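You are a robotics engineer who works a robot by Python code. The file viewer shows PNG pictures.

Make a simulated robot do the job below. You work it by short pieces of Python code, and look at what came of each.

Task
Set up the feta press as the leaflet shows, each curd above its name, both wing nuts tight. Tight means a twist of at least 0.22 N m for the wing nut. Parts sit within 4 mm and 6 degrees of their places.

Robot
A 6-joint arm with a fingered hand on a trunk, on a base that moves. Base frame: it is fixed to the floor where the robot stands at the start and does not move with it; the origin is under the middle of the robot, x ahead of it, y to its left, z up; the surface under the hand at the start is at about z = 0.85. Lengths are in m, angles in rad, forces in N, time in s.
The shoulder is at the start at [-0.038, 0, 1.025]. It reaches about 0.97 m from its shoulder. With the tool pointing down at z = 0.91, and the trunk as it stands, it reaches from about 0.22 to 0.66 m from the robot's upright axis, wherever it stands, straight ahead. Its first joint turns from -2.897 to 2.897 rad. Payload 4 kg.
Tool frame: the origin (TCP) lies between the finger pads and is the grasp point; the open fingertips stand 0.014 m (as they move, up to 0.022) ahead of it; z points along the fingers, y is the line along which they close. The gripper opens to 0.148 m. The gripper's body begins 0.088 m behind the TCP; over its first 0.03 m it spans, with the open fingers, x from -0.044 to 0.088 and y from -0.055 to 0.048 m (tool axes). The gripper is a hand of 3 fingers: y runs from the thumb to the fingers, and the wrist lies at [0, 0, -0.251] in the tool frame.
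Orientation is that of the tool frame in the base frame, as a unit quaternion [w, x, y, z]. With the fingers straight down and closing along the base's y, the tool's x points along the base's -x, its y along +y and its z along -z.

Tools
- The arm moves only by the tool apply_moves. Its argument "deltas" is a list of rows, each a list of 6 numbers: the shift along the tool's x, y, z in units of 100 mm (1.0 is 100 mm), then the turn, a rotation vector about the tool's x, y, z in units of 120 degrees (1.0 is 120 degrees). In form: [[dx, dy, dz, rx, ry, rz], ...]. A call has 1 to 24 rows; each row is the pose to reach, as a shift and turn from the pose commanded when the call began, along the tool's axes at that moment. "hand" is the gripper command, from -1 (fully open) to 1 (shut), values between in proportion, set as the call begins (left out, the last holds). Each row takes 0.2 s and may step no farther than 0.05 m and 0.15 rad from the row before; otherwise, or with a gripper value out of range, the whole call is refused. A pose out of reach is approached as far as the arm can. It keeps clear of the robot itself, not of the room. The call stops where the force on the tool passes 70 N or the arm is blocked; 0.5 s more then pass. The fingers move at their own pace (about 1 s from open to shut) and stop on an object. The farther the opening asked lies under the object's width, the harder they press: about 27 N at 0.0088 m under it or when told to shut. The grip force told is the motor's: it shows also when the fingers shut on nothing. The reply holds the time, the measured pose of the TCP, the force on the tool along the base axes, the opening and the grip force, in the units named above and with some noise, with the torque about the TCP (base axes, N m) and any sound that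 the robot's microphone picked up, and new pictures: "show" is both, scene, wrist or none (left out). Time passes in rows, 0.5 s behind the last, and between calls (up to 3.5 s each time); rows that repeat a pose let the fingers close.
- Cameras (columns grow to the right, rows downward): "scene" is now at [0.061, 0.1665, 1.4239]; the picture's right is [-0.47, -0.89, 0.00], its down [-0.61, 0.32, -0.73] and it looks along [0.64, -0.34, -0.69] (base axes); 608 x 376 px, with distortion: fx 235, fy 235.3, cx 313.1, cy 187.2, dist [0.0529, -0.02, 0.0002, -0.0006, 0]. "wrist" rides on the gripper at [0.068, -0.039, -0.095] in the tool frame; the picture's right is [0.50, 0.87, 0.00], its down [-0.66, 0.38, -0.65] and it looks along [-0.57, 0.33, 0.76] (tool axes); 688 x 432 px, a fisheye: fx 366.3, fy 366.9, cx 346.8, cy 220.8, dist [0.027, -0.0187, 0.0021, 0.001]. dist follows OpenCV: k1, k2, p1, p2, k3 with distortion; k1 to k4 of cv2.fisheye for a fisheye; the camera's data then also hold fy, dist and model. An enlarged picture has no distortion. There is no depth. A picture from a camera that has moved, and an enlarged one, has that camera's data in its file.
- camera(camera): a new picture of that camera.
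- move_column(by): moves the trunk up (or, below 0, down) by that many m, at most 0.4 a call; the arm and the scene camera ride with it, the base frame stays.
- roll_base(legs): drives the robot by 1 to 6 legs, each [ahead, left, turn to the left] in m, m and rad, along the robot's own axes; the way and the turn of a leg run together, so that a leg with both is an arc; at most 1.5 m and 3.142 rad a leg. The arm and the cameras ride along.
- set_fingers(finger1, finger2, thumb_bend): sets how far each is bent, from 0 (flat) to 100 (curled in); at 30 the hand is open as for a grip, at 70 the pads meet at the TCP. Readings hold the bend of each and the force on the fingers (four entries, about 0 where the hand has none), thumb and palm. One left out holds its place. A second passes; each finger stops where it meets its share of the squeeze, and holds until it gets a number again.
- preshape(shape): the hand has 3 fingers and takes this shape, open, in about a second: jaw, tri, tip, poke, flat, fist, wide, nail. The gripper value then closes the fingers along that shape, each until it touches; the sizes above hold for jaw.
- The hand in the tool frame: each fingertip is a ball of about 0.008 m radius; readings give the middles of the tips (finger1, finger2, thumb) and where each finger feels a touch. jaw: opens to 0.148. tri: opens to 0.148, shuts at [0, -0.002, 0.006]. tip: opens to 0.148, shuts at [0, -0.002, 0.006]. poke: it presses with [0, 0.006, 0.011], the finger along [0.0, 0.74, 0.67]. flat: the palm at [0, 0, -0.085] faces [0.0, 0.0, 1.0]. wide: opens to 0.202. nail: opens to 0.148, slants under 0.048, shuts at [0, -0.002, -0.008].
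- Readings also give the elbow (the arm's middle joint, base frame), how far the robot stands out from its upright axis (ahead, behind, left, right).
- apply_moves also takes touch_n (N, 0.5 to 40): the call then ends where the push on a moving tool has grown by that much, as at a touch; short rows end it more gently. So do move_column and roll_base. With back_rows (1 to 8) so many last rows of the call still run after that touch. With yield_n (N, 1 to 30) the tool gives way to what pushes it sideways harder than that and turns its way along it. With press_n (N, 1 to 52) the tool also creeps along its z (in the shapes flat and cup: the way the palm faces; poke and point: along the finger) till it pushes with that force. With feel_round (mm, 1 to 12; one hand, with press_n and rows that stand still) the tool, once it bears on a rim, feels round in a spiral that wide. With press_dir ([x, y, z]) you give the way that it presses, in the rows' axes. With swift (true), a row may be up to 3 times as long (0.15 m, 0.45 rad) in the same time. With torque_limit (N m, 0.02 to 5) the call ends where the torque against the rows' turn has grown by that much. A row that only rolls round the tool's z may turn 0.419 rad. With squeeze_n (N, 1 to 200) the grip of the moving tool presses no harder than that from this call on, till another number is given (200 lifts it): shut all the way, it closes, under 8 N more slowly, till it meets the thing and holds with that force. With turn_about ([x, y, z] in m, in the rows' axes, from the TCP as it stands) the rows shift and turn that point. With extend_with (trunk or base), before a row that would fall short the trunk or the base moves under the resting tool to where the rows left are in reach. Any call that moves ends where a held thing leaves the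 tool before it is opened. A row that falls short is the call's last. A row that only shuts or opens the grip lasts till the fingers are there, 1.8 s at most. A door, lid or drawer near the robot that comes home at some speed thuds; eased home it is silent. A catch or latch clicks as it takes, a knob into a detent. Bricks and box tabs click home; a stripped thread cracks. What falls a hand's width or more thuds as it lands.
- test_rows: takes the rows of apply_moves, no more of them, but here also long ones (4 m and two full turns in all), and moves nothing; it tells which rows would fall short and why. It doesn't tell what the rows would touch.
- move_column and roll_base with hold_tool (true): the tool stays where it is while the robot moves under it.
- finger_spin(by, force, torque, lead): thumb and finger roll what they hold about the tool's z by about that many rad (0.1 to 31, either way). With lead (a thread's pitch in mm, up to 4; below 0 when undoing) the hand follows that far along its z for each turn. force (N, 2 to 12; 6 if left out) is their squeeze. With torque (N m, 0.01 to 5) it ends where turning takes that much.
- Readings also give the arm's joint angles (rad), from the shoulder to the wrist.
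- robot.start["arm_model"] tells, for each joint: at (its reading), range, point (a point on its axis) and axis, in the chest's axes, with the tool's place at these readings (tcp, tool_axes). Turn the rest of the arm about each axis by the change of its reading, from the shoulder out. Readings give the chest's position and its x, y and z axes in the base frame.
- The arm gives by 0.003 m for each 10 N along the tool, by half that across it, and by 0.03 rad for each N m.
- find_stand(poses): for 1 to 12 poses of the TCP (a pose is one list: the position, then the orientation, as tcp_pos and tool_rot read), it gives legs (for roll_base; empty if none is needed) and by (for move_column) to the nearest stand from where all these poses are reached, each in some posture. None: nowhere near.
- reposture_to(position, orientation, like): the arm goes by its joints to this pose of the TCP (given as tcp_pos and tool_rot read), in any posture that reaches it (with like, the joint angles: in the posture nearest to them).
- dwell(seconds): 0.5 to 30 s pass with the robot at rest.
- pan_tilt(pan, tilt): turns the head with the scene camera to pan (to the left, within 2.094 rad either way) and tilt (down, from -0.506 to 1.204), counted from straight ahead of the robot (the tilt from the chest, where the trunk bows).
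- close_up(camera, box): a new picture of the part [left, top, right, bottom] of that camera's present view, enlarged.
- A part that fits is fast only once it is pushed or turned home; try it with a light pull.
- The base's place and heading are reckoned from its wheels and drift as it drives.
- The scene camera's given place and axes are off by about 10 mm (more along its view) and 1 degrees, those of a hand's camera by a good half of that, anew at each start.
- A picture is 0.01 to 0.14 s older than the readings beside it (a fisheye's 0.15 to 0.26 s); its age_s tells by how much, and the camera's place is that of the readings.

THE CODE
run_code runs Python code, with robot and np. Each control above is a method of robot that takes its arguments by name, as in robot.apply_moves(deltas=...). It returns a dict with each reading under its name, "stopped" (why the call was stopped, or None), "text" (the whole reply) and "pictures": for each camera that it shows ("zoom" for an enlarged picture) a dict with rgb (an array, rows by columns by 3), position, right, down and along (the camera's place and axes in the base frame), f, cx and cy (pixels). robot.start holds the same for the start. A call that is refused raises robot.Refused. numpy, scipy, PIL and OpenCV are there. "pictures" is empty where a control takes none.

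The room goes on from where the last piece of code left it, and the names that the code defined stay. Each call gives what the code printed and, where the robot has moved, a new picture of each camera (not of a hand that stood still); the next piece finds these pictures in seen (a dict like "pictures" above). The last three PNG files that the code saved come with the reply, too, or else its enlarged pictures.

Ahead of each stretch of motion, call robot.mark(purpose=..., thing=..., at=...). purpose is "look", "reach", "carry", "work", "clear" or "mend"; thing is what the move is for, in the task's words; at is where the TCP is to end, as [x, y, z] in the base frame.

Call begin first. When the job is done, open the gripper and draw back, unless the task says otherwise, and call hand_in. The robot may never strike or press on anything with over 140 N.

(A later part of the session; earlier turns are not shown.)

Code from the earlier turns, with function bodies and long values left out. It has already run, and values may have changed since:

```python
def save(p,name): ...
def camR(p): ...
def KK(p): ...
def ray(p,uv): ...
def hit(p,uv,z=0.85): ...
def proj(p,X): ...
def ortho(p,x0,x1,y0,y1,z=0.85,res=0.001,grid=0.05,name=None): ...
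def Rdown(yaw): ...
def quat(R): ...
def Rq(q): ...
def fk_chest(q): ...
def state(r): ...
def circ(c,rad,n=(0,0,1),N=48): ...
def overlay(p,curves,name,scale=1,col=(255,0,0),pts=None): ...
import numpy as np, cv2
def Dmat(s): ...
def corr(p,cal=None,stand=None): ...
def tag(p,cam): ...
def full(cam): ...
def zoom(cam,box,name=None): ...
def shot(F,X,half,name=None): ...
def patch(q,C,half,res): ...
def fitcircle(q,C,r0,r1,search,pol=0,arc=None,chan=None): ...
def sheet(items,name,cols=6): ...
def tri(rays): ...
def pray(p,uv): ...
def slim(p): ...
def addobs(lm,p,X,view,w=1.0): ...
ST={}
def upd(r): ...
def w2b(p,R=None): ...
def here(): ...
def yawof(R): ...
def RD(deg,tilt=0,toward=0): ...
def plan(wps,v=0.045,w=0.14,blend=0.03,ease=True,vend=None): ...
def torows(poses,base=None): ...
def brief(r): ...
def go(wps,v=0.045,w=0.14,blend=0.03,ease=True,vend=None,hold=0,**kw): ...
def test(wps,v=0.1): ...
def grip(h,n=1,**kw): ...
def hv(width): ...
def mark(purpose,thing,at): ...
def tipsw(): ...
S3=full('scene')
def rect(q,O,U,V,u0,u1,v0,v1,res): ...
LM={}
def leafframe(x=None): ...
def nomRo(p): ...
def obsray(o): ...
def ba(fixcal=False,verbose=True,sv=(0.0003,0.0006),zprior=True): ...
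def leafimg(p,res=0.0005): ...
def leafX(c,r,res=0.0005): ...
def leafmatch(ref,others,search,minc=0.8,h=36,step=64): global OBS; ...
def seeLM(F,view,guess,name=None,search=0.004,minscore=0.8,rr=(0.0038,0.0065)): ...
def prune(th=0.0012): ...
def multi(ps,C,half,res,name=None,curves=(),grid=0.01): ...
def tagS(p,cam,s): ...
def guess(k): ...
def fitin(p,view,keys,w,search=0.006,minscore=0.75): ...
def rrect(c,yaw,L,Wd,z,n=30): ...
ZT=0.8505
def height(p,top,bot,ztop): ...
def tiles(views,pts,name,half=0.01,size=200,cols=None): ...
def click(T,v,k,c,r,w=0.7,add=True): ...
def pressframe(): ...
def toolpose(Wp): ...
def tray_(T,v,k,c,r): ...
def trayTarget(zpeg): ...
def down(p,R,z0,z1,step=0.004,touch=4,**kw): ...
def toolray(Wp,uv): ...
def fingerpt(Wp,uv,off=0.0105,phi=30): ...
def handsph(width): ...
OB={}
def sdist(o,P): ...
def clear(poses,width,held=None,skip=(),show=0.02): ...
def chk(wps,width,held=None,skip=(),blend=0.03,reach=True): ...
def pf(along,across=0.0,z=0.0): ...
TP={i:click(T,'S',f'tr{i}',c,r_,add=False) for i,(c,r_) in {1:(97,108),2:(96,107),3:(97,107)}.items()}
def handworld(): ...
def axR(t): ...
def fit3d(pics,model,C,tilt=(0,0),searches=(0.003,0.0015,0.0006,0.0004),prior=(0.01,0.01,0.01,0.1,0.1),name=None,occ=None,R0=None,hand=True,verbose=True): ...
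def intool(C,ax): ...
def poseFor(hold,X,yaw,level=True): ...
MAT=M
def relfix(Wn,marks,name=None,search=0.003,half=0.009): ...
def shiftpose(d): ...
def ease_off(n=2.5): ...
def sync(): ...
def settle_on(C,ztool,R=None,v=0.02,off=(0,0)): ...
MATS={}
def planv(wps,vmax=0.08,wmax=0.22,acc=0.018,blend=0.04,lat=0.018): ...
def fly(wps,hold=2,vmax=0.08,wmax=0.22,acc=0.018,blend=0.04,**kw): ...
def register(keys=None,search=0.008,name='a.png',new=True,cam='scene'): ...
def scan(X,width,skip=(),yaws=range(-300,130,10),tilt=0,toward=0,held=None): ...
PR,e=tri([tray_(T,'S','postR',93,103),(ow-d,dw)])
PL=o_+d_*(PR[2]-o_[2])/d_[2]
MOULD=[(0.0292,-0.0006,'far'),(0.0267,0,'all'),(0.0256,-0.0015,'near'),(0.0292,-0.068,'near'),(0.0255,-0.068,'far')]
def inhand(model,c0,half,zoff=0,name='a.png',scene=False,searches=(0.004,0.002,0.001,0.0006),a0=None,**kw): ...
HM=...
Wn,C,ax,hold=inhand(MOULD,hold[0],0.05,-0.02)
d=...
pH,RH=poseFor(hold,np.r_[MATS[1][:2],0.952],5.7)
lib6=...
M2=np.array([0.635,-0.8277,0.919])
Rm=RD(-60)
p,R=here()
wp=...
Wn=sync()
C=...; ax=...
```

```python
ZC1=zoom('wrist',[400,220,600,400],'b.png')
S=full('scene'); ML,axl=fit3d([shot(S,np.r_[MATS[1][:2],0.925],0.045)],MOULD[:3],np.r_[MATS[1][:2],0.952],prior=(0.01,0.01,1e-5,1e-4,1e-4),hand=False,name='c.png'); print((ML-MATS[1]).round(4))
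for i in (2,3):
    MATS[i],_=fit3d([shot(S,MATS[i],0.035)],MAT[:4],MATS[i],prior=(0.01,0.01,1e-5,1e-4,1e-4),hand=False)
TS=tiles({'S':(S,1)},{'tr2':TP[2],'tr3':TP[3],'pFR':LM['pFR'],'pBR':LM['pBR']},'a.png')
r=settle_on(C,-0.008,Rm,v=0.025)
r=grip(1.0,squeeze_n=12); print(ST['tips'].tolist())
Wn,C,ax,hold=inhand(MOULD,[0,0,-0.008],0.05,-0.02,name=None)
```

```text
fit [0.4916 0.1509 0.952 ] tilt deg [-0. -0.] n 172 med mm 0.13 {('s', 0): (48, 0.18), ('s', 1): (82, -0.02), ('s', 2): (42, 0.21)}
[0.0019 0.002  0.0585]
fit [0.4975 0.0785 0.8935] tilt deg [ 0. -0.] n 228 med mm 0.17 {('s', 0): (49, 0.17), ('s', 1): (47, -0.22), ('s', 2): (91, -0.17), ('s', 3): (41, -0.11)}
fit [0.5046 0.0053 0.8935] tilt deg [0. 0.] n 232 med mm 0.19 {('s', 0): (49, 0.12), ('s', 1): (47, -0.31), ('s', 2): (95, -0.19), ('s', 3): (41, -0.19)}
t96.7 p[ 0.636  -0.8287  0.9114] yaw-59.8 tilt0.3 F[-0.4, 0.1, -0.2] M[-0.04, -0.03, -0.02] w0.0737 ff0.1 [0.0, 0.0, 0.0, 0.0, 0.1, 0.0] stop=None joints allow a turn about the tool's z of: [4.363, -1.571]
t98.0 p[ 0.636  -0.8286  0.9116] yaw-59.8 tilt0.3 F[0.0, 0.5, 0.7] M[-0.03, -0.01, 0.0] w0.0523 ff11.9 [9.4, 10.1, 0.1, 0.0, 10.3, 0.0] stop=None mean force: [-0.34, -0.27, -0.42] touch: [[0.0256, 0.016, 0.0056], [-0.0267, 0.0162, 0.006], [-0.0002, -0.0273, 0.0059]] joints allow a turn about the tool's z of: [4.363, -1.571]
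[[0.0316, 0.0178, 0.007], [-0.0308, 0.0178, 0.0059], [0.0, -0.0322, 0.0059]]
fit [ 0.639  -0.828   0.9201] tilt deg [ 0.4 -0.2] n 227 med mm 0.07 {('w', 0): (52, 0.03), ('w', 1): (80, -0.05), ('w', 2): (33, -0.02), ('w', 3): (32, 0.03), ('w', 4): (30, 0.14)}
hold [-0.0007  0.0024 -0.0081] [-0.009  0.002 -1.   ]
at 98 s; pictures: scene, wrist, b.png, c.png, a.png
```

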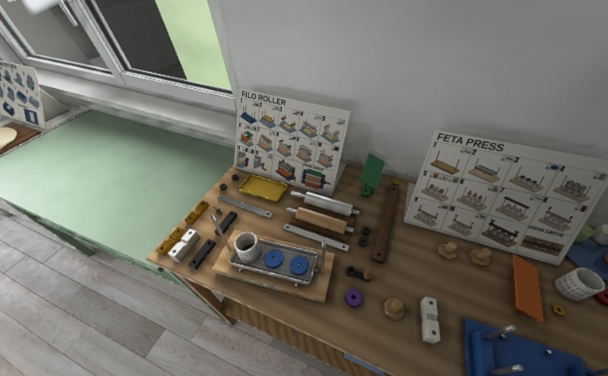

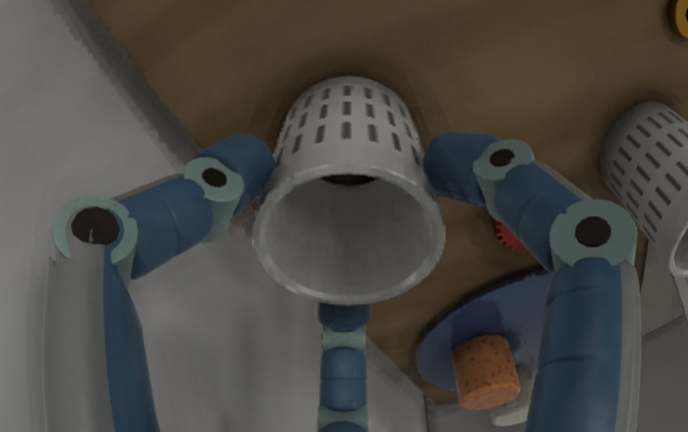

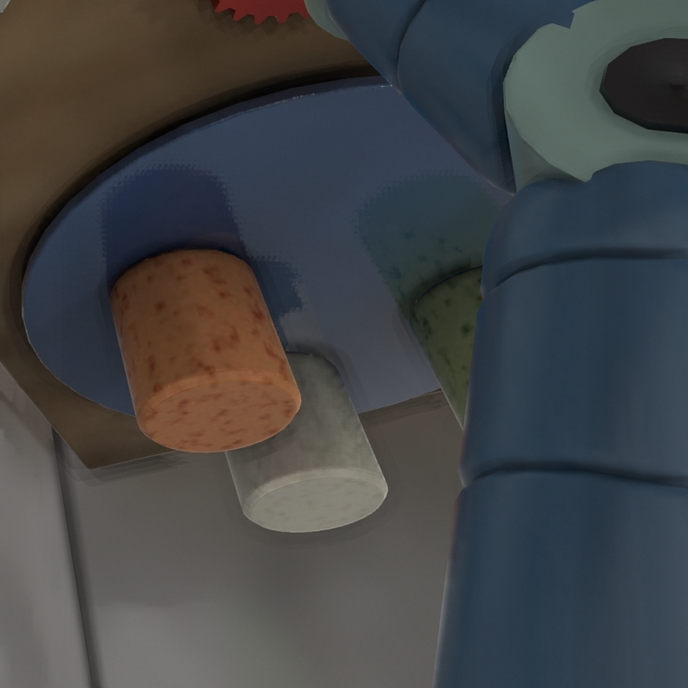

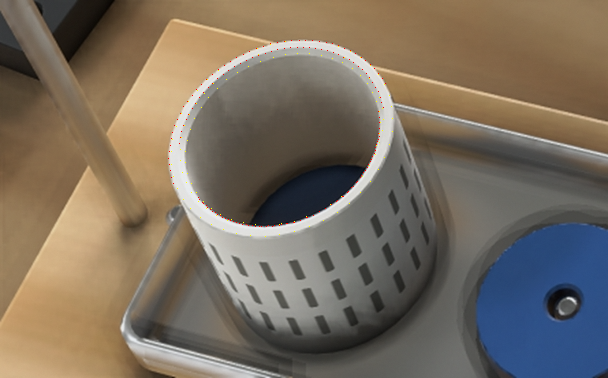

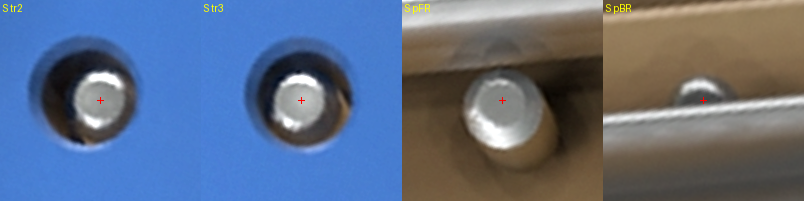

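```python
del OB['m2']; ZMT=0.9535
p,R=here(); pH,RH=poseFor(hold,np.r_[MATS[2][:2],0.973],5.7)
wp=[(p+[0,0.004,0.08],R),((0.62,-0.74,1.07),RD(-58)),((0.52,-0.2,1.16),RD(-5)),(np.r_[pH[:2]-[0,0.004],1.16],RH),(pH+[0,0,0.07],RH),(pH,RH)]
chk(wp,0.056,held=HM,skip=('trayF','trayB'),blend=0.04)
mark('carry','second mould',np.r_[MATS[2][:2],0.945])
r=fly(wp)
Wn,C,ax,hold=inhand(MOULD,hold[0],0.05,-0.02)
d=relfix(Wn,{'tr3':(TP[3],'peg'),'pFL':(LM['pFL'],'peg'),'pFR':(LM['pFR'],'peg'),'s1b':(LM['s1b'],'hole'),'s1a':(LM['s1a'],'hole'),'s2a':(LM['s2a'],'hole')},'b.png',search=0.004)
print((C-d-ax*0.0695-MATS[2]).round(4))
```

```text
clear mm (of 150): {'mL': (14.2, 145), 'sidewall': (14.3, 0), 'base': (14.9, 149)}
every row is in reach
rows 24 k 1.1 t102.9 p[0.5003 0.077  0.9681] yaw5.4 tilt0.6 F[-0.1, 0.2, -0.6] M[-0.01, 0.03, 0.0] w0.0524 ff11.9 [11.0, 12.0, 0.0, 0.0, 9.7, 0.0] stop=None mean force: [0.22, 0.02, -0.76] touch: [[0.0249, 0.0155, 0.0048], [-0.0268, 0.0158, 0.006], [-0.0007, -0.0256, 0.006]] joints allow a turn about the tool's z of: [3.491, -2.269]
fit [0.5007 0.0806 0.9784] tilt deg [0.2 0.3] n 234 med mm 0.07 {('w', 0): (51, 0.07), ('w', 1): (90, -0.04), ('w', 2): (34, -0.03), ('w', 3): (32, 0.01), ('w', 4): (27, 0.15)}
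hold [-0.001   0.0035 -0.0091] [-0.013  0.011 -1.   ]
relfix mm [-0.99  2.02  0.72] ['tr3 [-0.4  1.9  0. ] s0.89 ', 'pFL [-1.4  2.3  0. ] s0.60 ', 's1b [2.2 3.9 0. ] s0.15 NO', 's1a [-0.   1.8  0. ] s0.78 ', 's2a [-3.9  3.5  0. ] s0.25 NO']
[ 0.0039 -0.0002  0.0147]
at 103 s; pictures: scene, wrist, a.png, b.png
```

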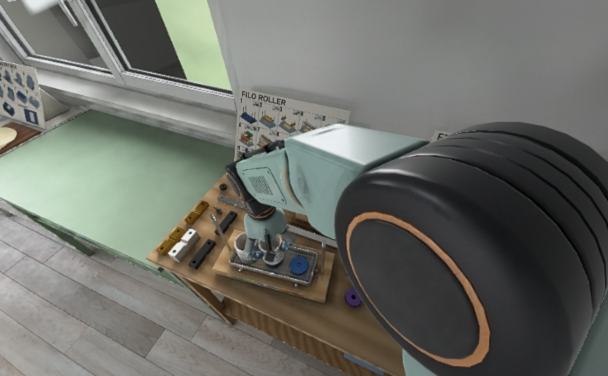

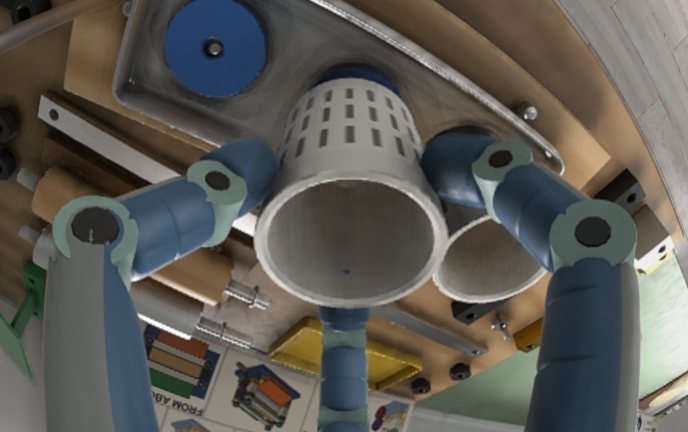

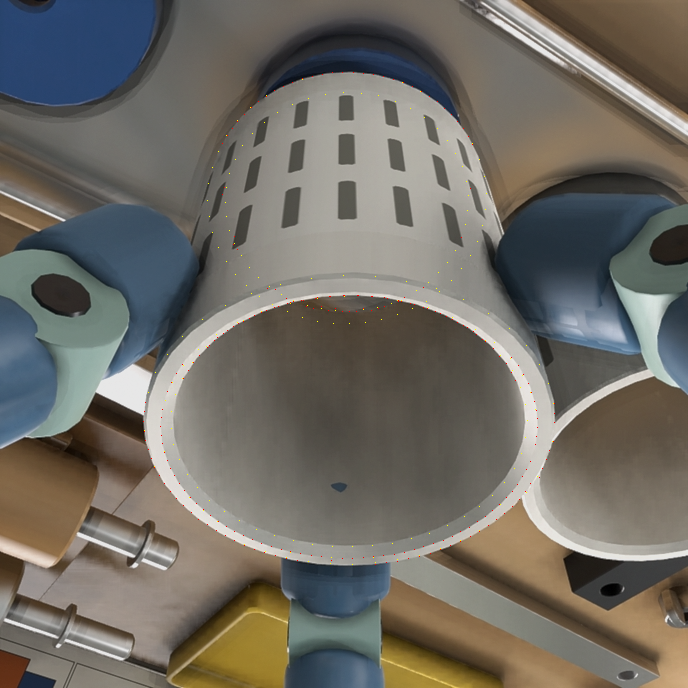

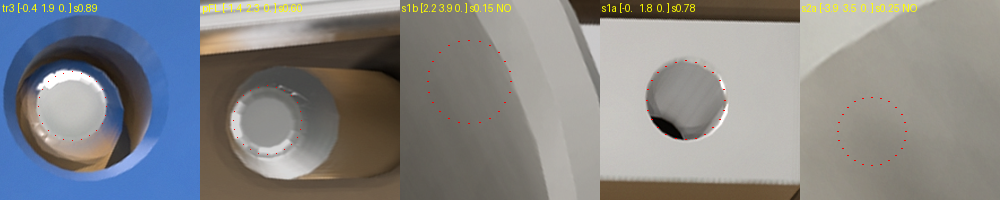

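```python
shiftpose(d)
pH,RH=poseFor(hold,np.r_[(MATS[2][:2]+TP[2][:2])/2,ZMT],5.7); print(pH)
r=down(pH,RH,pH[2]+0.02,pH[2]-0.003,0.003,3)
Wn,C,ax,h=inhand(MOULD,hold[0],0.05,-0.02)
```

```text
[0.49666231 0.07430331 0.94433559]
t105.5 p[0.4966 0.0746 0.9451] yaw5.8 tilt0.6 F[0.7, -0.4, 1.4] M[-0.04, 0.0, 0.01] w0.0524 ff11.7 [11.5, 12.6, 0.1, 0.1, 9.9, 0.1] stop=stopped in row 9: the force on the tool changed by as much as was asked; the commanded pose now lies on the row's line, as far along as the tool got touch: [[0.0247, 0.0169, 0.0047], [-0.0275, 0.0164, 0.0065], [-0.0003, -0.0257, 0.005]] joints allow a turn about the tool's z of: [3.491, -2.269] stopped in row 9: the force on the tool changed by as much as was asked; the commanded pose now lies on the row's line, as far along as the tool got
fit [0.4962 0.0788 0.9544] tilt deg [0.2 0.5] n 223 med mm 0.07 {('w', 0): (50, 0.07), ('w', 1): (90, -0.04), ('w', 2): (33, -0.02), ('w', 3): (32, -0.01), ('w', 4): (18, 0.27)}
hold [-0.0011  0.0038 -0.0093] [-0.015  0.016 -1.   ]
at 105 s; pictures: scene, wrist, a.png
```

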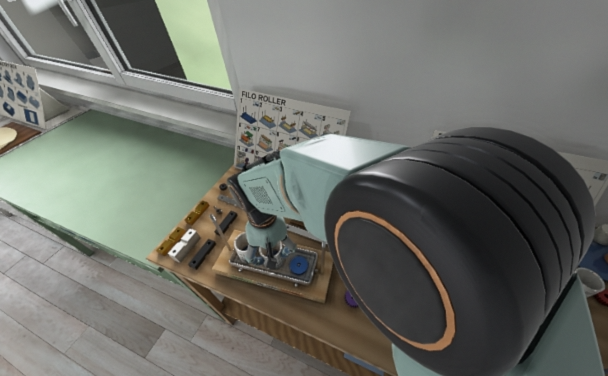

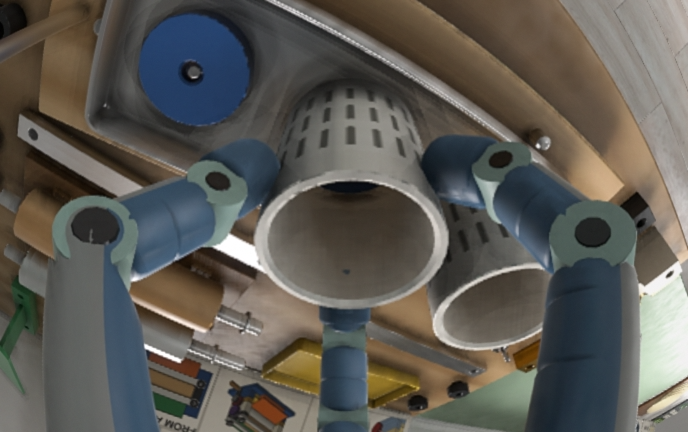

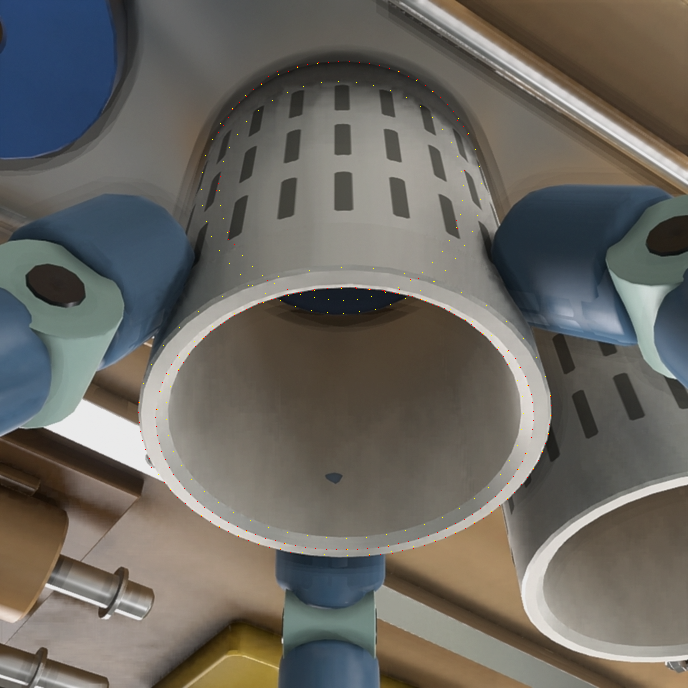

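```python
OB['mM']=('cyl',*MATS[2][:2],0.029,0.88,0.954); OB['postL']=('cyl',*PL[:2],0.004,0.88,1.055); OB['postR']=('cyl',*PR[:2],0.004,0.88,1.055)
scan(np.r_[MATS[3][:2],0.945],0.072,yaws=range(-160,40,4))
M1=np.array([0.7145,-0.6833,0.9195]); OB['m1']=('cyl',*M1[:2],0.029,0.85,0.92); Rm=RD(-15); p,R=here()
wp=[(p+[0,0,0.06],R),(p+[0.02,-0.02,0.16],RD(3)),((0.57,-0.15,1.11),RD(-5)),((0.69,-0.62,1.04),Rm),((M1[0],M1[1],1.01),Rm),((M1[0],M1[1],0.945),Rm)]
chk(wp,[0.076],blend=0.04)
mark('reach','third mould',M1-[0,0,0.008])
r=fly(wp,pre=1,hand=hv(0.076))
Wn=sync(); C,ax=fit3d([shot(Wn,M1-[0,0,0.025],0.06)],MOULD,M1,name='a.png',prior=(0.01,0.01,0.01,0.005,0.005),searches=(0.005,0.002,0.001,0.0006)); print(intool(C,ax))
```

```text
-160:-12mM -156:-9mM -152:-6mM -148:-3mM -144:-0mM -140:3mM -136:6mM -132:4postR -128:-1postR -124:-5postR -120:-9postR -116:-11postR -112:-10postR -108:-7postR -104:-3postR -100:1postR -96:5postR -92:6mM -88:2mM -84:-1mM -80:-4mM -76:-7mM -72:-10mM -68:-12mM -64:-13mM -60:-14mM -56:-14mM -52:-14mM -48:-14mM -44:-12mM -40:-12mM -36:-9mM -32:-6mM -28:-3mM -24:-0mM -20:3mM -16:6mM -12:4postR -8:-1postR -4:-5postR 0:-9postR 4:-11postR 8:-10postR 12:-7postR 16:-3postR 20:1postR 24:5postR 28:6mM 32:2mM 36:-1mM
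clear mm (of 124): {'mM': (5.2, 0), 'm1': (19.4, 123)}
every row is in reach
rows 24 k 1 t111.2 p[ 0.713  -0.6844  0.942 ] yaw-15.2 tilt0.1 F[0.6, 0.5, 0.3] M[0.01, -0.04, -0.02] w0.0765 ff0.0 [0.0, 0.0, 0.0, 0.0, 0.0, 0.1] stop=None mean force: [-0.01, -0.08, -0.53] joints allow a turn about the tool's z of: [4.887, -1.047]
fit [ 0.7135 -0.6829  0.9197] tilt deg [0.1 0.1] n 257 med mm 0.05 {('w', 0): (59, 0.03), ('w', 1): (91, -0.03), ('w', 2): (33, -0.33), ('w', 3): (31, -0.0), ('w', 4): (43, -0.01)}
(array([-0.00150547,  0.00191849,  0.02221222]), array([ 0.00174676,  0.00470997, -0.99998738]))
at 111 s; pictures: scene, wrist, a.png
```

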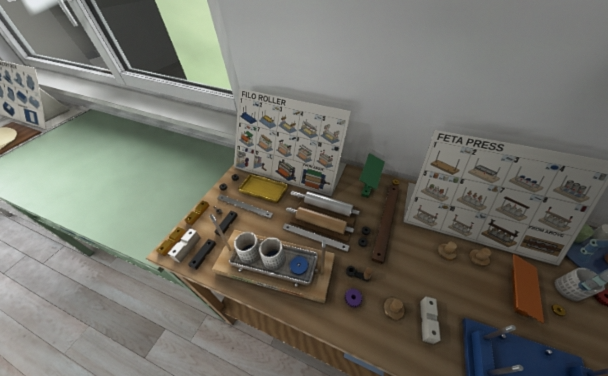

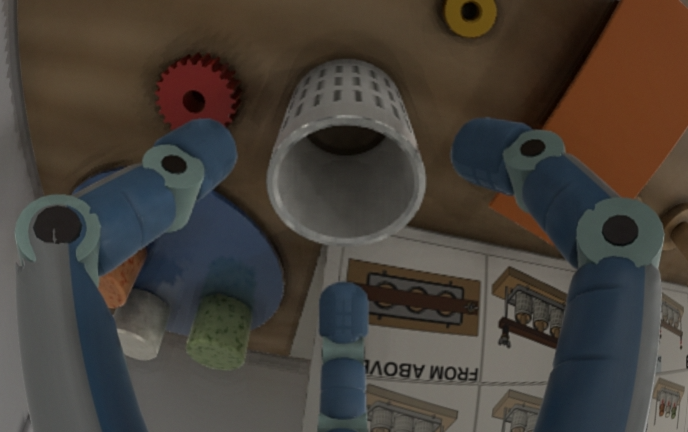

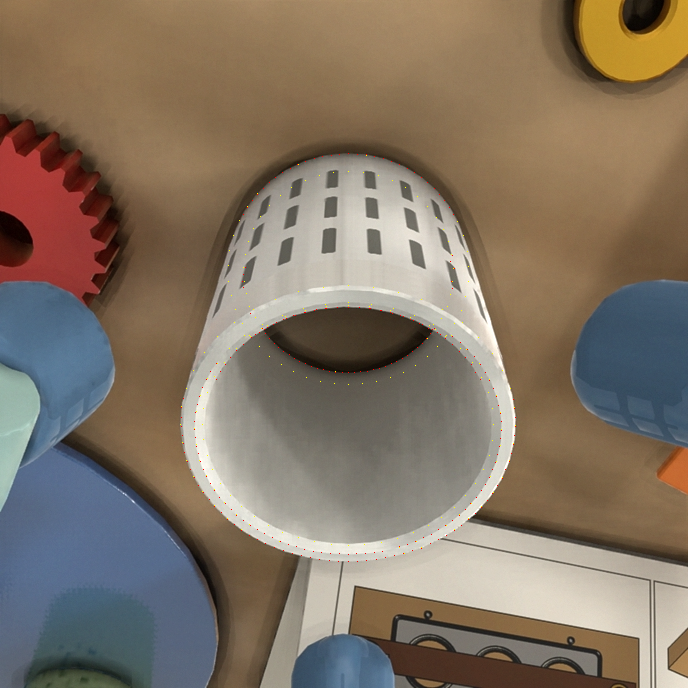

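```python
ZC2=zoom('wrist',[90,230,300,390],'b.png'); ZWA=shot(Wn,LM['wash2'],0.02,'c.png')
dC2=relfix(Wn,{'wash2':(LM['wash2'],'hole')}); 
f=fitcircle(corr(shot(Wn,(0.72,-0.757,0.863),0.02)),np.array([0.72,-0.757,0.863]),0.0055,0.0068,0.008,pol=1); RG=f['X']; print(RG,f['score'])
S=full('scene'); MM,_=fit3d([shot(S,np.r_[MATS[2][:2],0.925],0.045)],MOULD[:3],np.r_[MATS[2][:2],0.954],prior=(0.01,0.01,1e-5,1e-4,1e-4),hand=False); print((MM-MATS[2]).round(4))
MATS[3],_=fit3d([shot(S,MATS[3],0.035)],MAT[:4],MATS[3],prior=(0.01,0.01,1e-5,1e-4,1e-4),hand=False)
ZC3=zoom('scene',[545,225,608,300],'a.png')
r=settle_on(C,-0.007,Rm,v=0.025)
r=grip(1.0,squeeze_n=9); print(ST['tips'].tolist())
Wn,C,ax,hold=inhand(MOULD,[0,0,-0.007],0.05,-0.02,name=None)
```

```text
relfix mm [-0.18 -1.39 -0.01] ['wash2 [-0.2 -1.4  0. ] s0.94 ']
[ 0.71920404 -0.76007511  0.863     ] 0.95921195
fit [0.4982 0.0793 0.954 ] tilt deg [0. 0.] n 171 med mm 0.16 {('s', 0): (49, 0.1), ('s', 1): (81, -0.09), ('s', 2): (41, 0.26)}
[0.0008 0.0008 0.0605]
fit [0.5045 0.0054 0.8935] tilt deg [0. 0.] n 233 med mm 0.19 {('s', 0): (49, 0.12), ('s', 1): (47, -0.32), ('s', 2): (96, -0.17), ('s', 3): (41, -0.18)}
t112.2 p[ 0.7148 -0.6824  0.9128] yaw-15.2 tilt0.1 F[0.0, 0.2, 0.4] M[0.03, -0.01, 0.0] w0.0765 ff0.0 [0.0, 0.1, 0.1, 0.0, 0.1, 0.0] stop=None joints allow a turn about the tool's z of: [4.887, -1.047]
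t113.8 p[ 0.7148 -0.6826  0.9128] yaw-15.2 tilt0.1 F[-0.1, -0.3, 0.2] M[0.03, -0.02, -0.02] w0.0547 ff8.7 [7.1, 8.3, 0.0, 0.1, 7.5, 0.0] stop=None mean force: [-0.03, -0.04, 0.15] touch: [[0.0268, 0.0157, 0.0043], [-0.0249, 0.0146, 0.0067], [0.0003, -0.0288, 0.0048]] joints allow a turn about the tool's z of: [4.887, -1.047]
[[0.0306, 0.018, 0.0054], [-0.0303, 0.0173, 0.0059], [0.0008, -0.0337, 0.0053]]
fit [ 0.7144 -0.6806  0.9215] tilt deg [ 0.5 -0.1] n 245 med mm 0.07 {('w', 0): (53, 0.03), ('w', 1): (92, -0.06), ('w', 2): (33, -0.02), ('w', 3): (31, 0.04), ('w', 4): (36, 0.1)}
hold [-0.      0.0011 -0.0074] [-0.007  0.002 -1.   ]
at 114 s; pictures: scene, wrist, b.png, c.png, a.png
```

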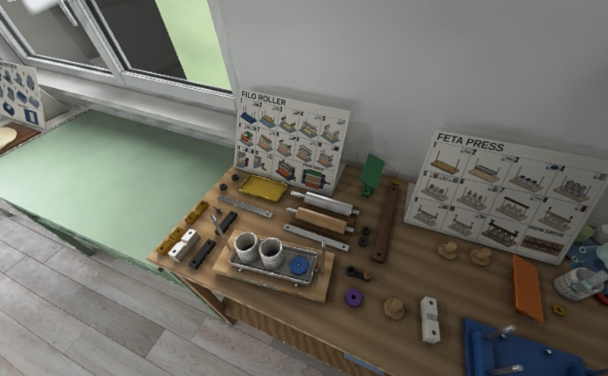

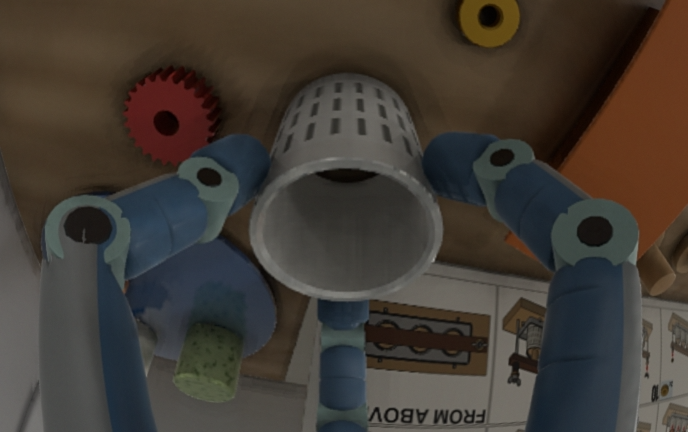

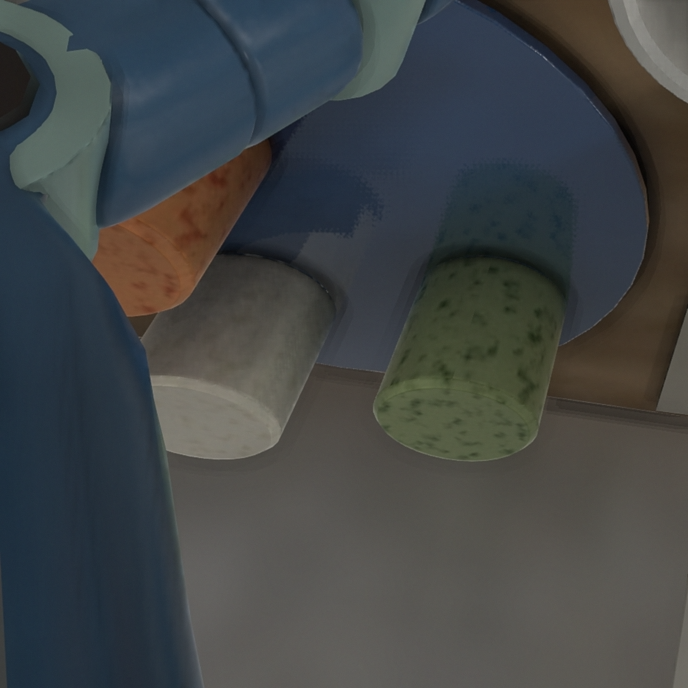

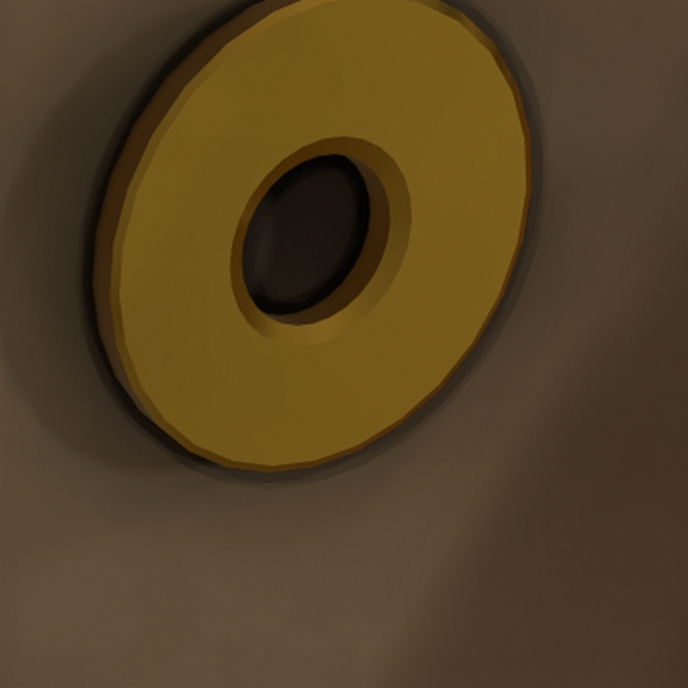

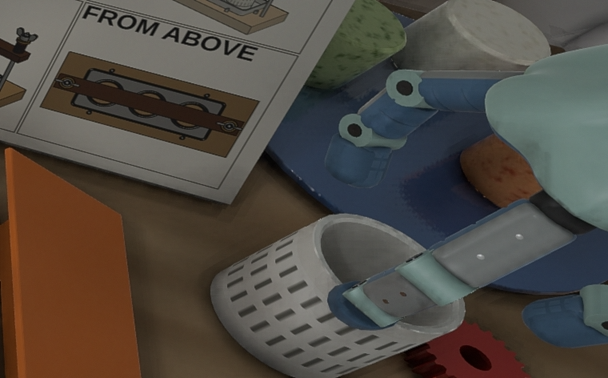

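```python
del OB['m1']
p,R=here(); pH,RH=poseFor(hold,np.r_[MATS[3][:2],0.976],-21)
wp=[(p+[0,0.0,0.08],R),((0.68,-0.6,1.06),RD(-16)),((0.55,-0.16,1.16),RD(-20)),(np.r_[pH[:2]+[0,0.008],1.16],RH),(pH+[0,0.002,0.09],RH),(pH,RH)]
chk(wp,0.056,held=HM,skip=('trayF','trayB'),blend=0.04)
mark('carry','third mould',np.r_[MATS[3][:2],0.945])
r=fly(wp)
Wn,C,ax,hold=inhand(MOULD,hold[0],0.05,-0.02)
d=relfix(Wn,{'pFR':(LM['pFR'],'peg'),'pR':(LM['pR'],'peg'),'s1b':(LM['s1b'],'hole'),'s1a':(LM['s1a'],'hole'),'gear':(LM['gear'],'hole'),'crank':(LM['crank'],'hole'),'bar1':(LM['bar1'],'hole')},'b.png',search=0.004)
print((C-d-ax*0.0695-MATS[3]).round(4))
```

```text
clear mm (of 126): {'mM': (11.5, 125), 'postR': (13.5, 125), 'trayR': (15.9, 125), 'base': (18.6, 125)}
every row is in reach
rows 24 k 1 t118.7 p[0.5019 0.0027 0.9648] yaw-20.7 tilt0.7 F[0.4, 0.0, -0.6] M[-0.02, 0.01, 0.01] w0.0546 ff9.0 [7.1, 7.6, 0.0, 0.0, 6.7, 0.0] stop=None mean force: [0.11, 0.35, -0.5] touch: [[0.0246, 0.0162, 0.0048], [-0.0261, 0.0145, 0.006], [-0.0002, -0.0286, 0.0052]] joints allow a turn about the tool's z of: [3.142, -2.793]
fit [0.5019 0.0056 0.9741] tilt deg [-0.3  0.4] n 239 med mm 0.07 {('w', 0): (53, 0.05), ('w', 1): (89, -0.06), ('w', 2): (34, -0.02), ('w', 3): (32, 0.01), ('w', 4): (31, 0.17)}
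hold [-0.0002  0.0017 -0.0078] [-0.004  0.007 -1.   ]
relfix mm [-0.42  0.38  0.44] ['pFR [-0.6  0.4  0. ] s0.94 ', 'pR [-0.3  0.   0. ] s0.89 ', 's1b [0.3 0.7 0. ] s0.50 NO', 's1a [2.8 3.6 0. ] s0.28 NO', 'gear [0. 0. 0.] s0.96 ', 'crank [0.4 0.5 0. ] s0.90 ', 'bar1 [4.1 4.  0. ] s0.16 NO']
[-0.0018 -0.0008  0.0106]
at 119 s; pictures: scene, wrist, a.png, b.png
```

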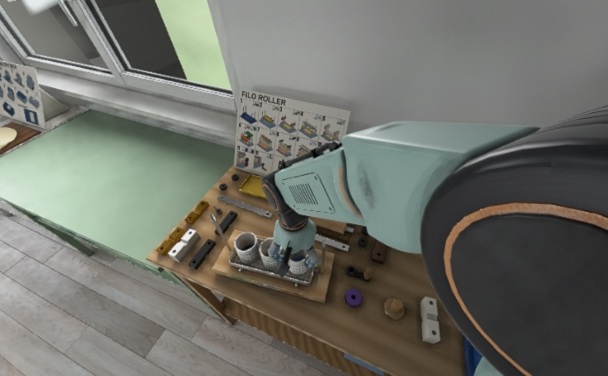

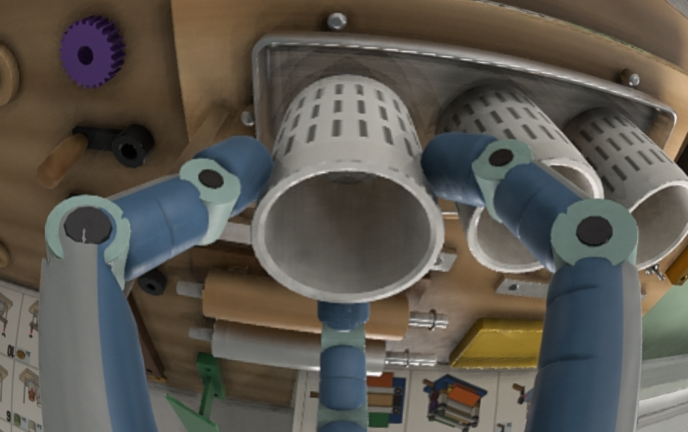

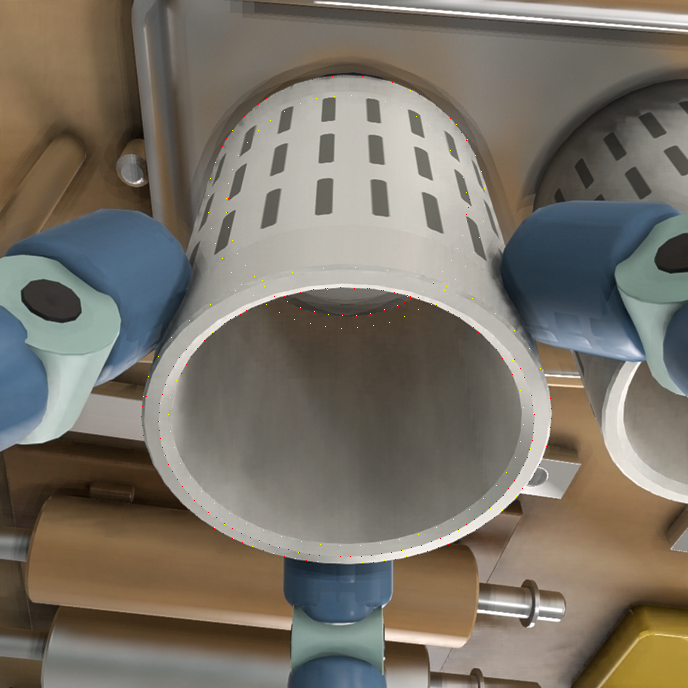

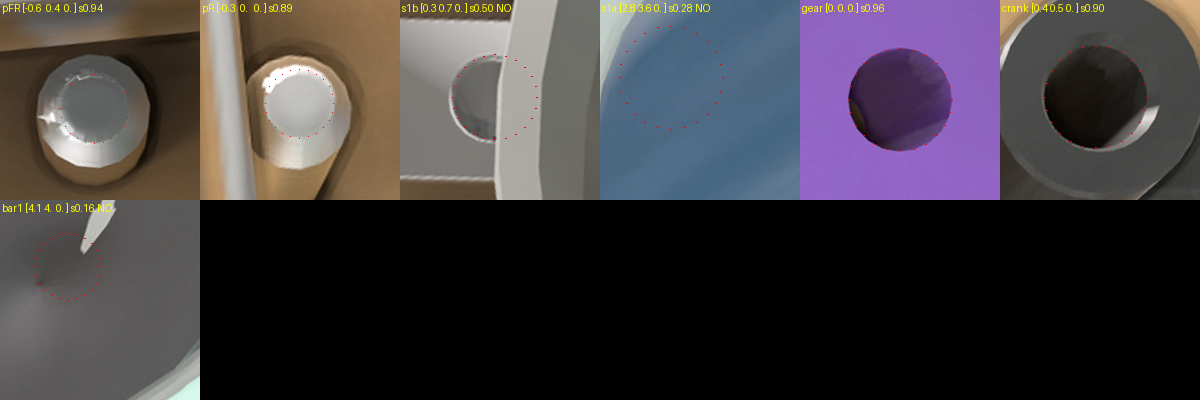

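```python
shiftpose(d)
pH,RH=poseFor(hold,np.r_[(MATS[3][:2]+TP[3][:2])/2,ZMT],-16); print(pH,clear([(pH,RH)],0.068))
r=down(pH,RH,pH[2]+0.018,pH[2]-0.003,0.003,3)
Wn,C,ax,h=inhand(MOULD,hold[0],0.05,-0.02)
def shifted(p,d): q=dict(p); q['position']=np.array(p['position'])-d; return q
ZC2s=shifted(ZC2,dC2)
multi([ZC1,ZC2s,ZC3],(0.885,-0.78,0.906),(0.08,0.085),0.0004,'b.png',grid=0.02)
multi([ZC1,ZC2s,ZC3],(0.885,-0.78,0.857),(0.12,0.12),0.0005,'c.png',grid=0.02);
```

```text
[0.50369369 0.00384068 0.94565947] {'postR': (8.4, 0), 'mM': (8.7, 0)}
t121.0 p[0.5046 0.003  0.947 ] yaw-16.2 tilt0.6 F[1.0, -0.2, 0.4] M[-0.05, 0.02, 0.0] w0.055 ff8.9 [7.9, 8.2, 0.1, 0.0, 7.5, 0.0] stop=stopped in row 9: the force on the tool changed by as much as was asked; the commanded pose now lies on the row's line, as far along as the tool got touch: [[0.025, 0.0161, 0.0051], [-0.0261, 0.0151, 0.0062], [0.0003, -0.0275, 0.0051]] joints allow a turn about the tool's z of: [3.316, -2.618] stopped in row 9: the force on the tool changed by as much as was asked; the commanded pose now lies on the row's line, as far along as the tool got
fit [0.504  0.0056 0.9542] tilt deg [0.4 0.1] n 215 med mm 0.07 {('w', 0): (52, 0.07), ('w', 1): (85, -0.04), ('w', 2): (33, -0.01), ('w', 3): (31, 0.01), ('w', 4): (14, 0.16)}
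hold [-0.0004  0.002  -0.0081] [-0.013  0.014 -1.   ]
at 121 s; pictures: scene, wrist, a.png, b.png, c.png
```

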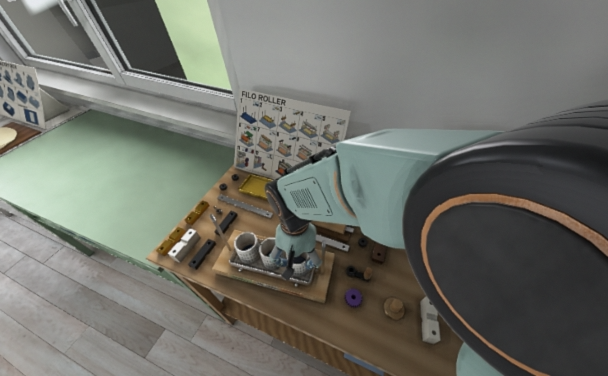

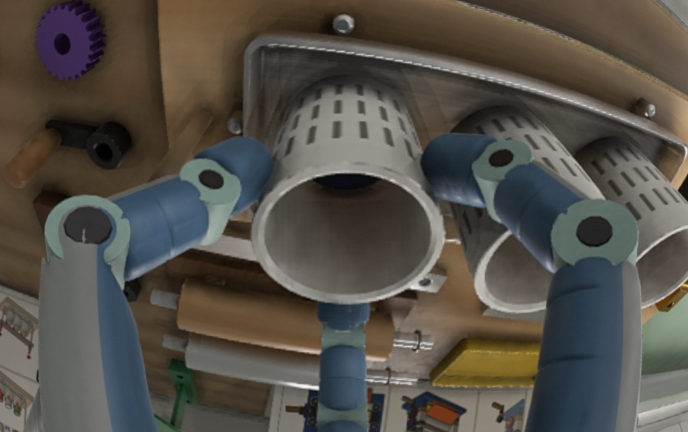

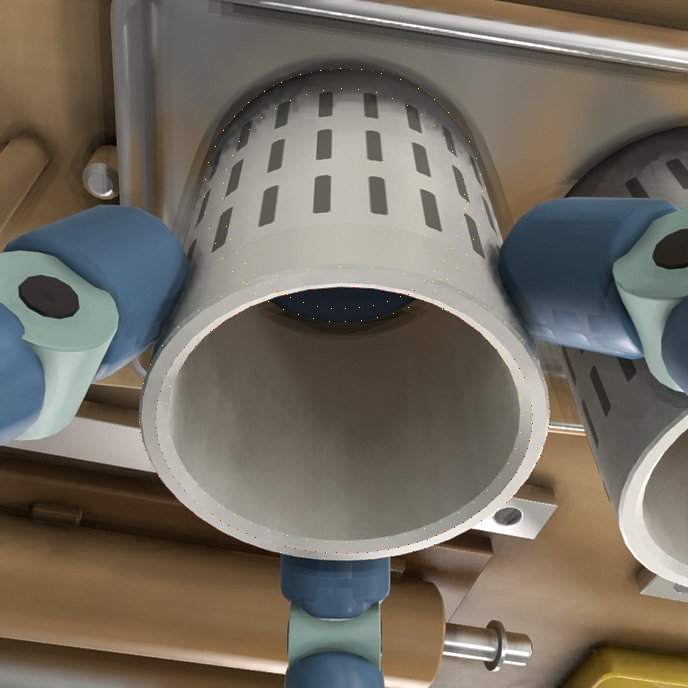

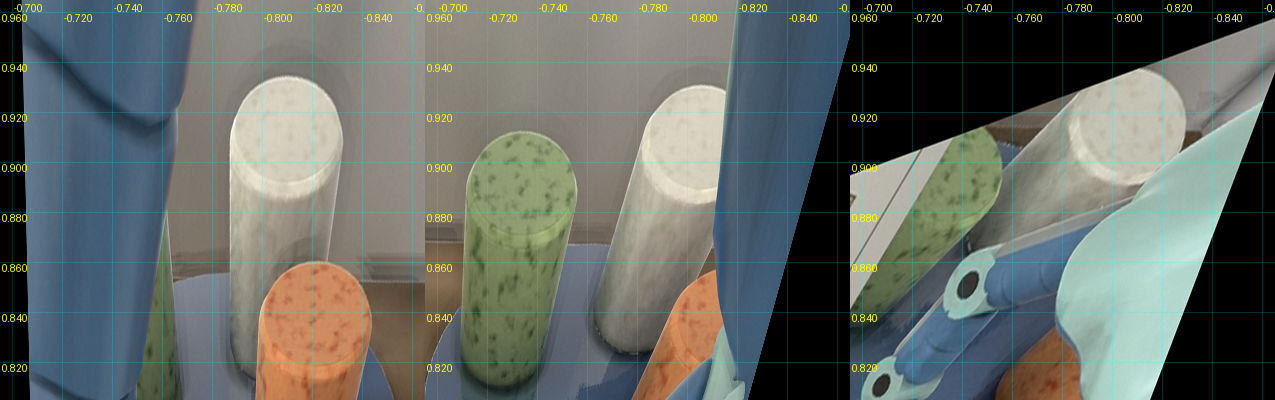

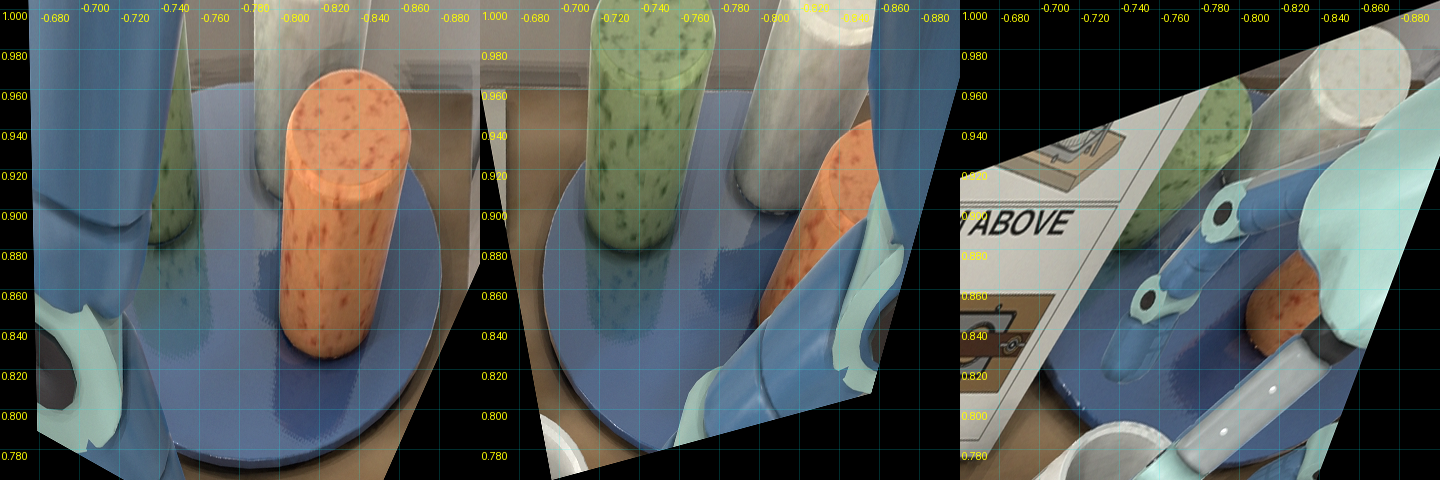

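```python
OB['mR']=('cyl',*MATS[3][:2],0.029,0.88,0.954)
p,R=here(); mark('clear','third mould',p+[0,0,0.15])
wp=[(p+[0,0,0.06],R),(p+[0.005,0.002,0.155],RD(-22))]
chk(wp,0.068)
r=fly(wp,pre=1,hold=0,hand=hv(0.068))
mark('reach','paprika curd',(0.848,-0.824,0.897))
r=upd(robot.roll_base(legs=[[0.012,-0.19,0]])); brief(r); print(r['robot x, y, heading'],r['stands out'],r['chest position'])
register()
```

```text
clear mm (of 20): {'mR': (3.1, 0), 'mM': (9.2, 0), 'postR': (9.4, 2)}
every row is in reach
rows 7 k 1 t123.5 p[0.5098 0.0054 1.1009] yaw-22.0 tilt0.2 F[0.0, 0.0, 0.1] M[0.0, 0.0, -0.03] w0.0675 ff0.1 [0.0, 0.0, 0.1, 0.1, 0.0, 0.1] stop=None joints allow a turn about the tool's z of: [3.142, -2.618]
t125.6 p[ 0.5231 -0.1891  1.1015] yaw-22.0 tilt0.2 F[-0.3, -0.7, -0.7] M[0.01, 0.01, 0.0] w0.0675 ff0.0 [0.0, 0.0, 0.1, 0.1, 0.1, 0.0] stop=None
[0.2197, -0.5609, 0.001] [0.38, 0.279, 0.436, 0.26] [0.1684, -0.5645, 1.1279]
stand 3 [ 0.3  3.8 -2.3] {'gear': (-0.1, 0.6), 'crank': (0.2, 0.2), 'wb1': (0.0, 0.1), 'wb2': (-0.0, 0.1), 's1a': (0.2, 0.1), 's1b': (-0.1, 0.2), 'nutB': (0.2, -0.1), 'nutC': (-0.0, -0.6), 'nutD': (-0.2, -0.7), 'bb': (-0.1, -0.5), 'bar1': (0.1, 0.1), 'bar2': (-0.1, -0.1)}
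at 126 s; pictures: scene, wrist, a.png
```

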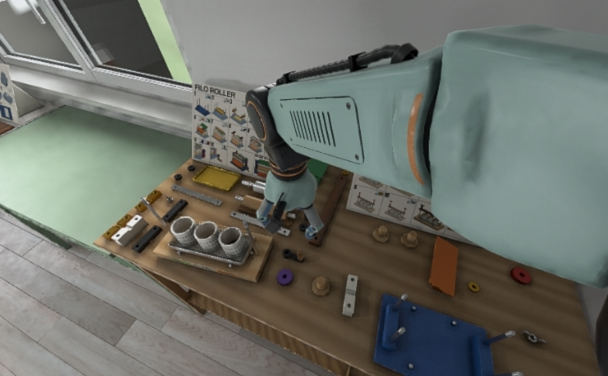

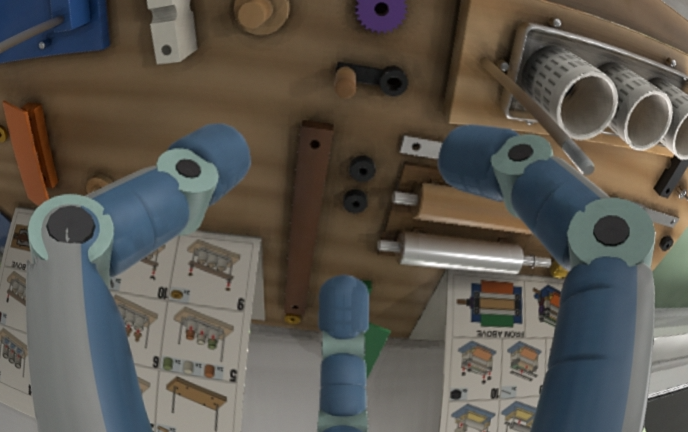

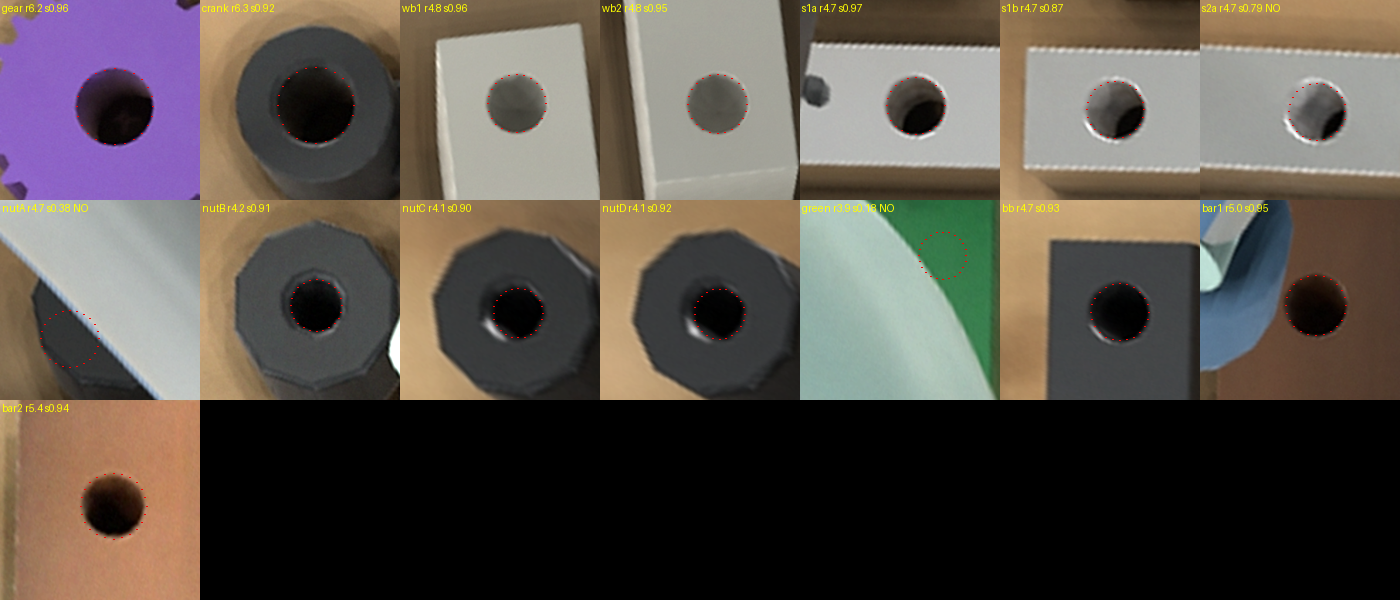

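```python
Wn=sync(); dW=relfix(Wn,{k:(LM[k],'hole') for k in ('gear','crank','s1a','wb1','bar1','bar2')},None,0.005)
ZB=shifted(shot(Wn,(0.96,-0.205,0.86),0.07,'a.png'),dW)
def vplane(p,a,b):
    q=corr(p); r_=ray(q,[a,b]); h=r_[:,:2]/np.linalg.norm(r_[:,:2],axis=1,keepdims=True); print(np.degrees(np.arctan2(h[:,1],h[:,0])))
    h=h.mean(0); return np.r_[q['position'][:2],0],np.r_[h/np.linalg.norm(h),0]
print(tri([vplane(ZC1,(57,440),(91,685)),vplane(S3,(484,2),(462,68))]))
print('table corner',hit(corr(ZC1),(90,468),ZT),'back edge',hit(corr(ZC1),[(150,460),(225,452),(400,407),(445,398)],ZT).round(4),hit(corr(ZC2s),[(560,398),(655,410)],ZT).round(4))
S=full('scene')
for i,X in ((1,ML),(2,MM),(3,np.r_[MATS[3][:2],0.954])):
    Y,_=fit3d([shot(S,np.r_[X[:2],0.925],0.045)],MOULD[:3],np.r_[X[:2],0.954],prior=(0.01,0.01,1e-5,1e-4,1e-4),hand=False); print(i,(Y-MATS[i]).round(4))
multi([ZB],(0.95,-0.205,0.8505),(0.07,0.07),0.0002,'b.png');
```

```text
relfix mm [ 1.88 -5.06 -0.94] ['gear [ 1.6 -4.9  0. ] s0.95 ', 'crank [ 1.8 -5.3  0. ] s0.77 ', 's1a [ 1.5 -5.6  0. ] s0.57 NO', 'wb1 [ 1.6 -4.5  0. ] s0.97 ', 'bar1 [ 1.4 -5.2  0. ] s0.94 ', 'bar2 [ 0.3 -5.4  0. ] s0.92 ']
[-17.47768273 -17.72698977]
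[-45.97064711 -46.07926963]
(array([ 0.98475286, -0.91707691,  0.        ]), [2.914335439641036e-16, 3.3306690738754696e-16])
table corner [ 0.97201629 -0.8990518   0.8505    ] back edge [[ 0.9775 -0.8734  0.8505]
 [ 0.986  -0.8427  0.8505]
 [ 0.9816 -0.7705  0.8505]
 [ 0.9827 -0.7538  0.8505]] [[ 0.9734 -0.709   0.8505]
 [ 0.9728 -0.6716  0.8505]]
fit [0.4905 0.1499 0.954 ] tilt deg [-0. -0.] n 181 med mm 0.14 {('s', 0): (48, 0.24), ('s', 1): (91, 0.06), ('s', 2): (42, 0.03)}
1 [0.0007 0.001  0.0605]
fit [0.498  0.0793 0.954 ] tilt deg [-0. -0.] n 181 med mm 0.09 {('s', 0): (48, 0.23), ('s', 1): (91, 0.02), ('s', 2): (42, 0.02)}
2 [0.0005 0.0009 0.0605]
fit [0.5052 0.006  0.954 ] tilt deg [-0. -0.] n 176 med mm 0.11 {('s', 0): (49, 0.2), ('s', 1): (85, -0.01), ('s', 2): (42, 0.09)}
3 [0.0007 0.0005 0.0605]
at 126 s; pictures: a.png, b.png
```

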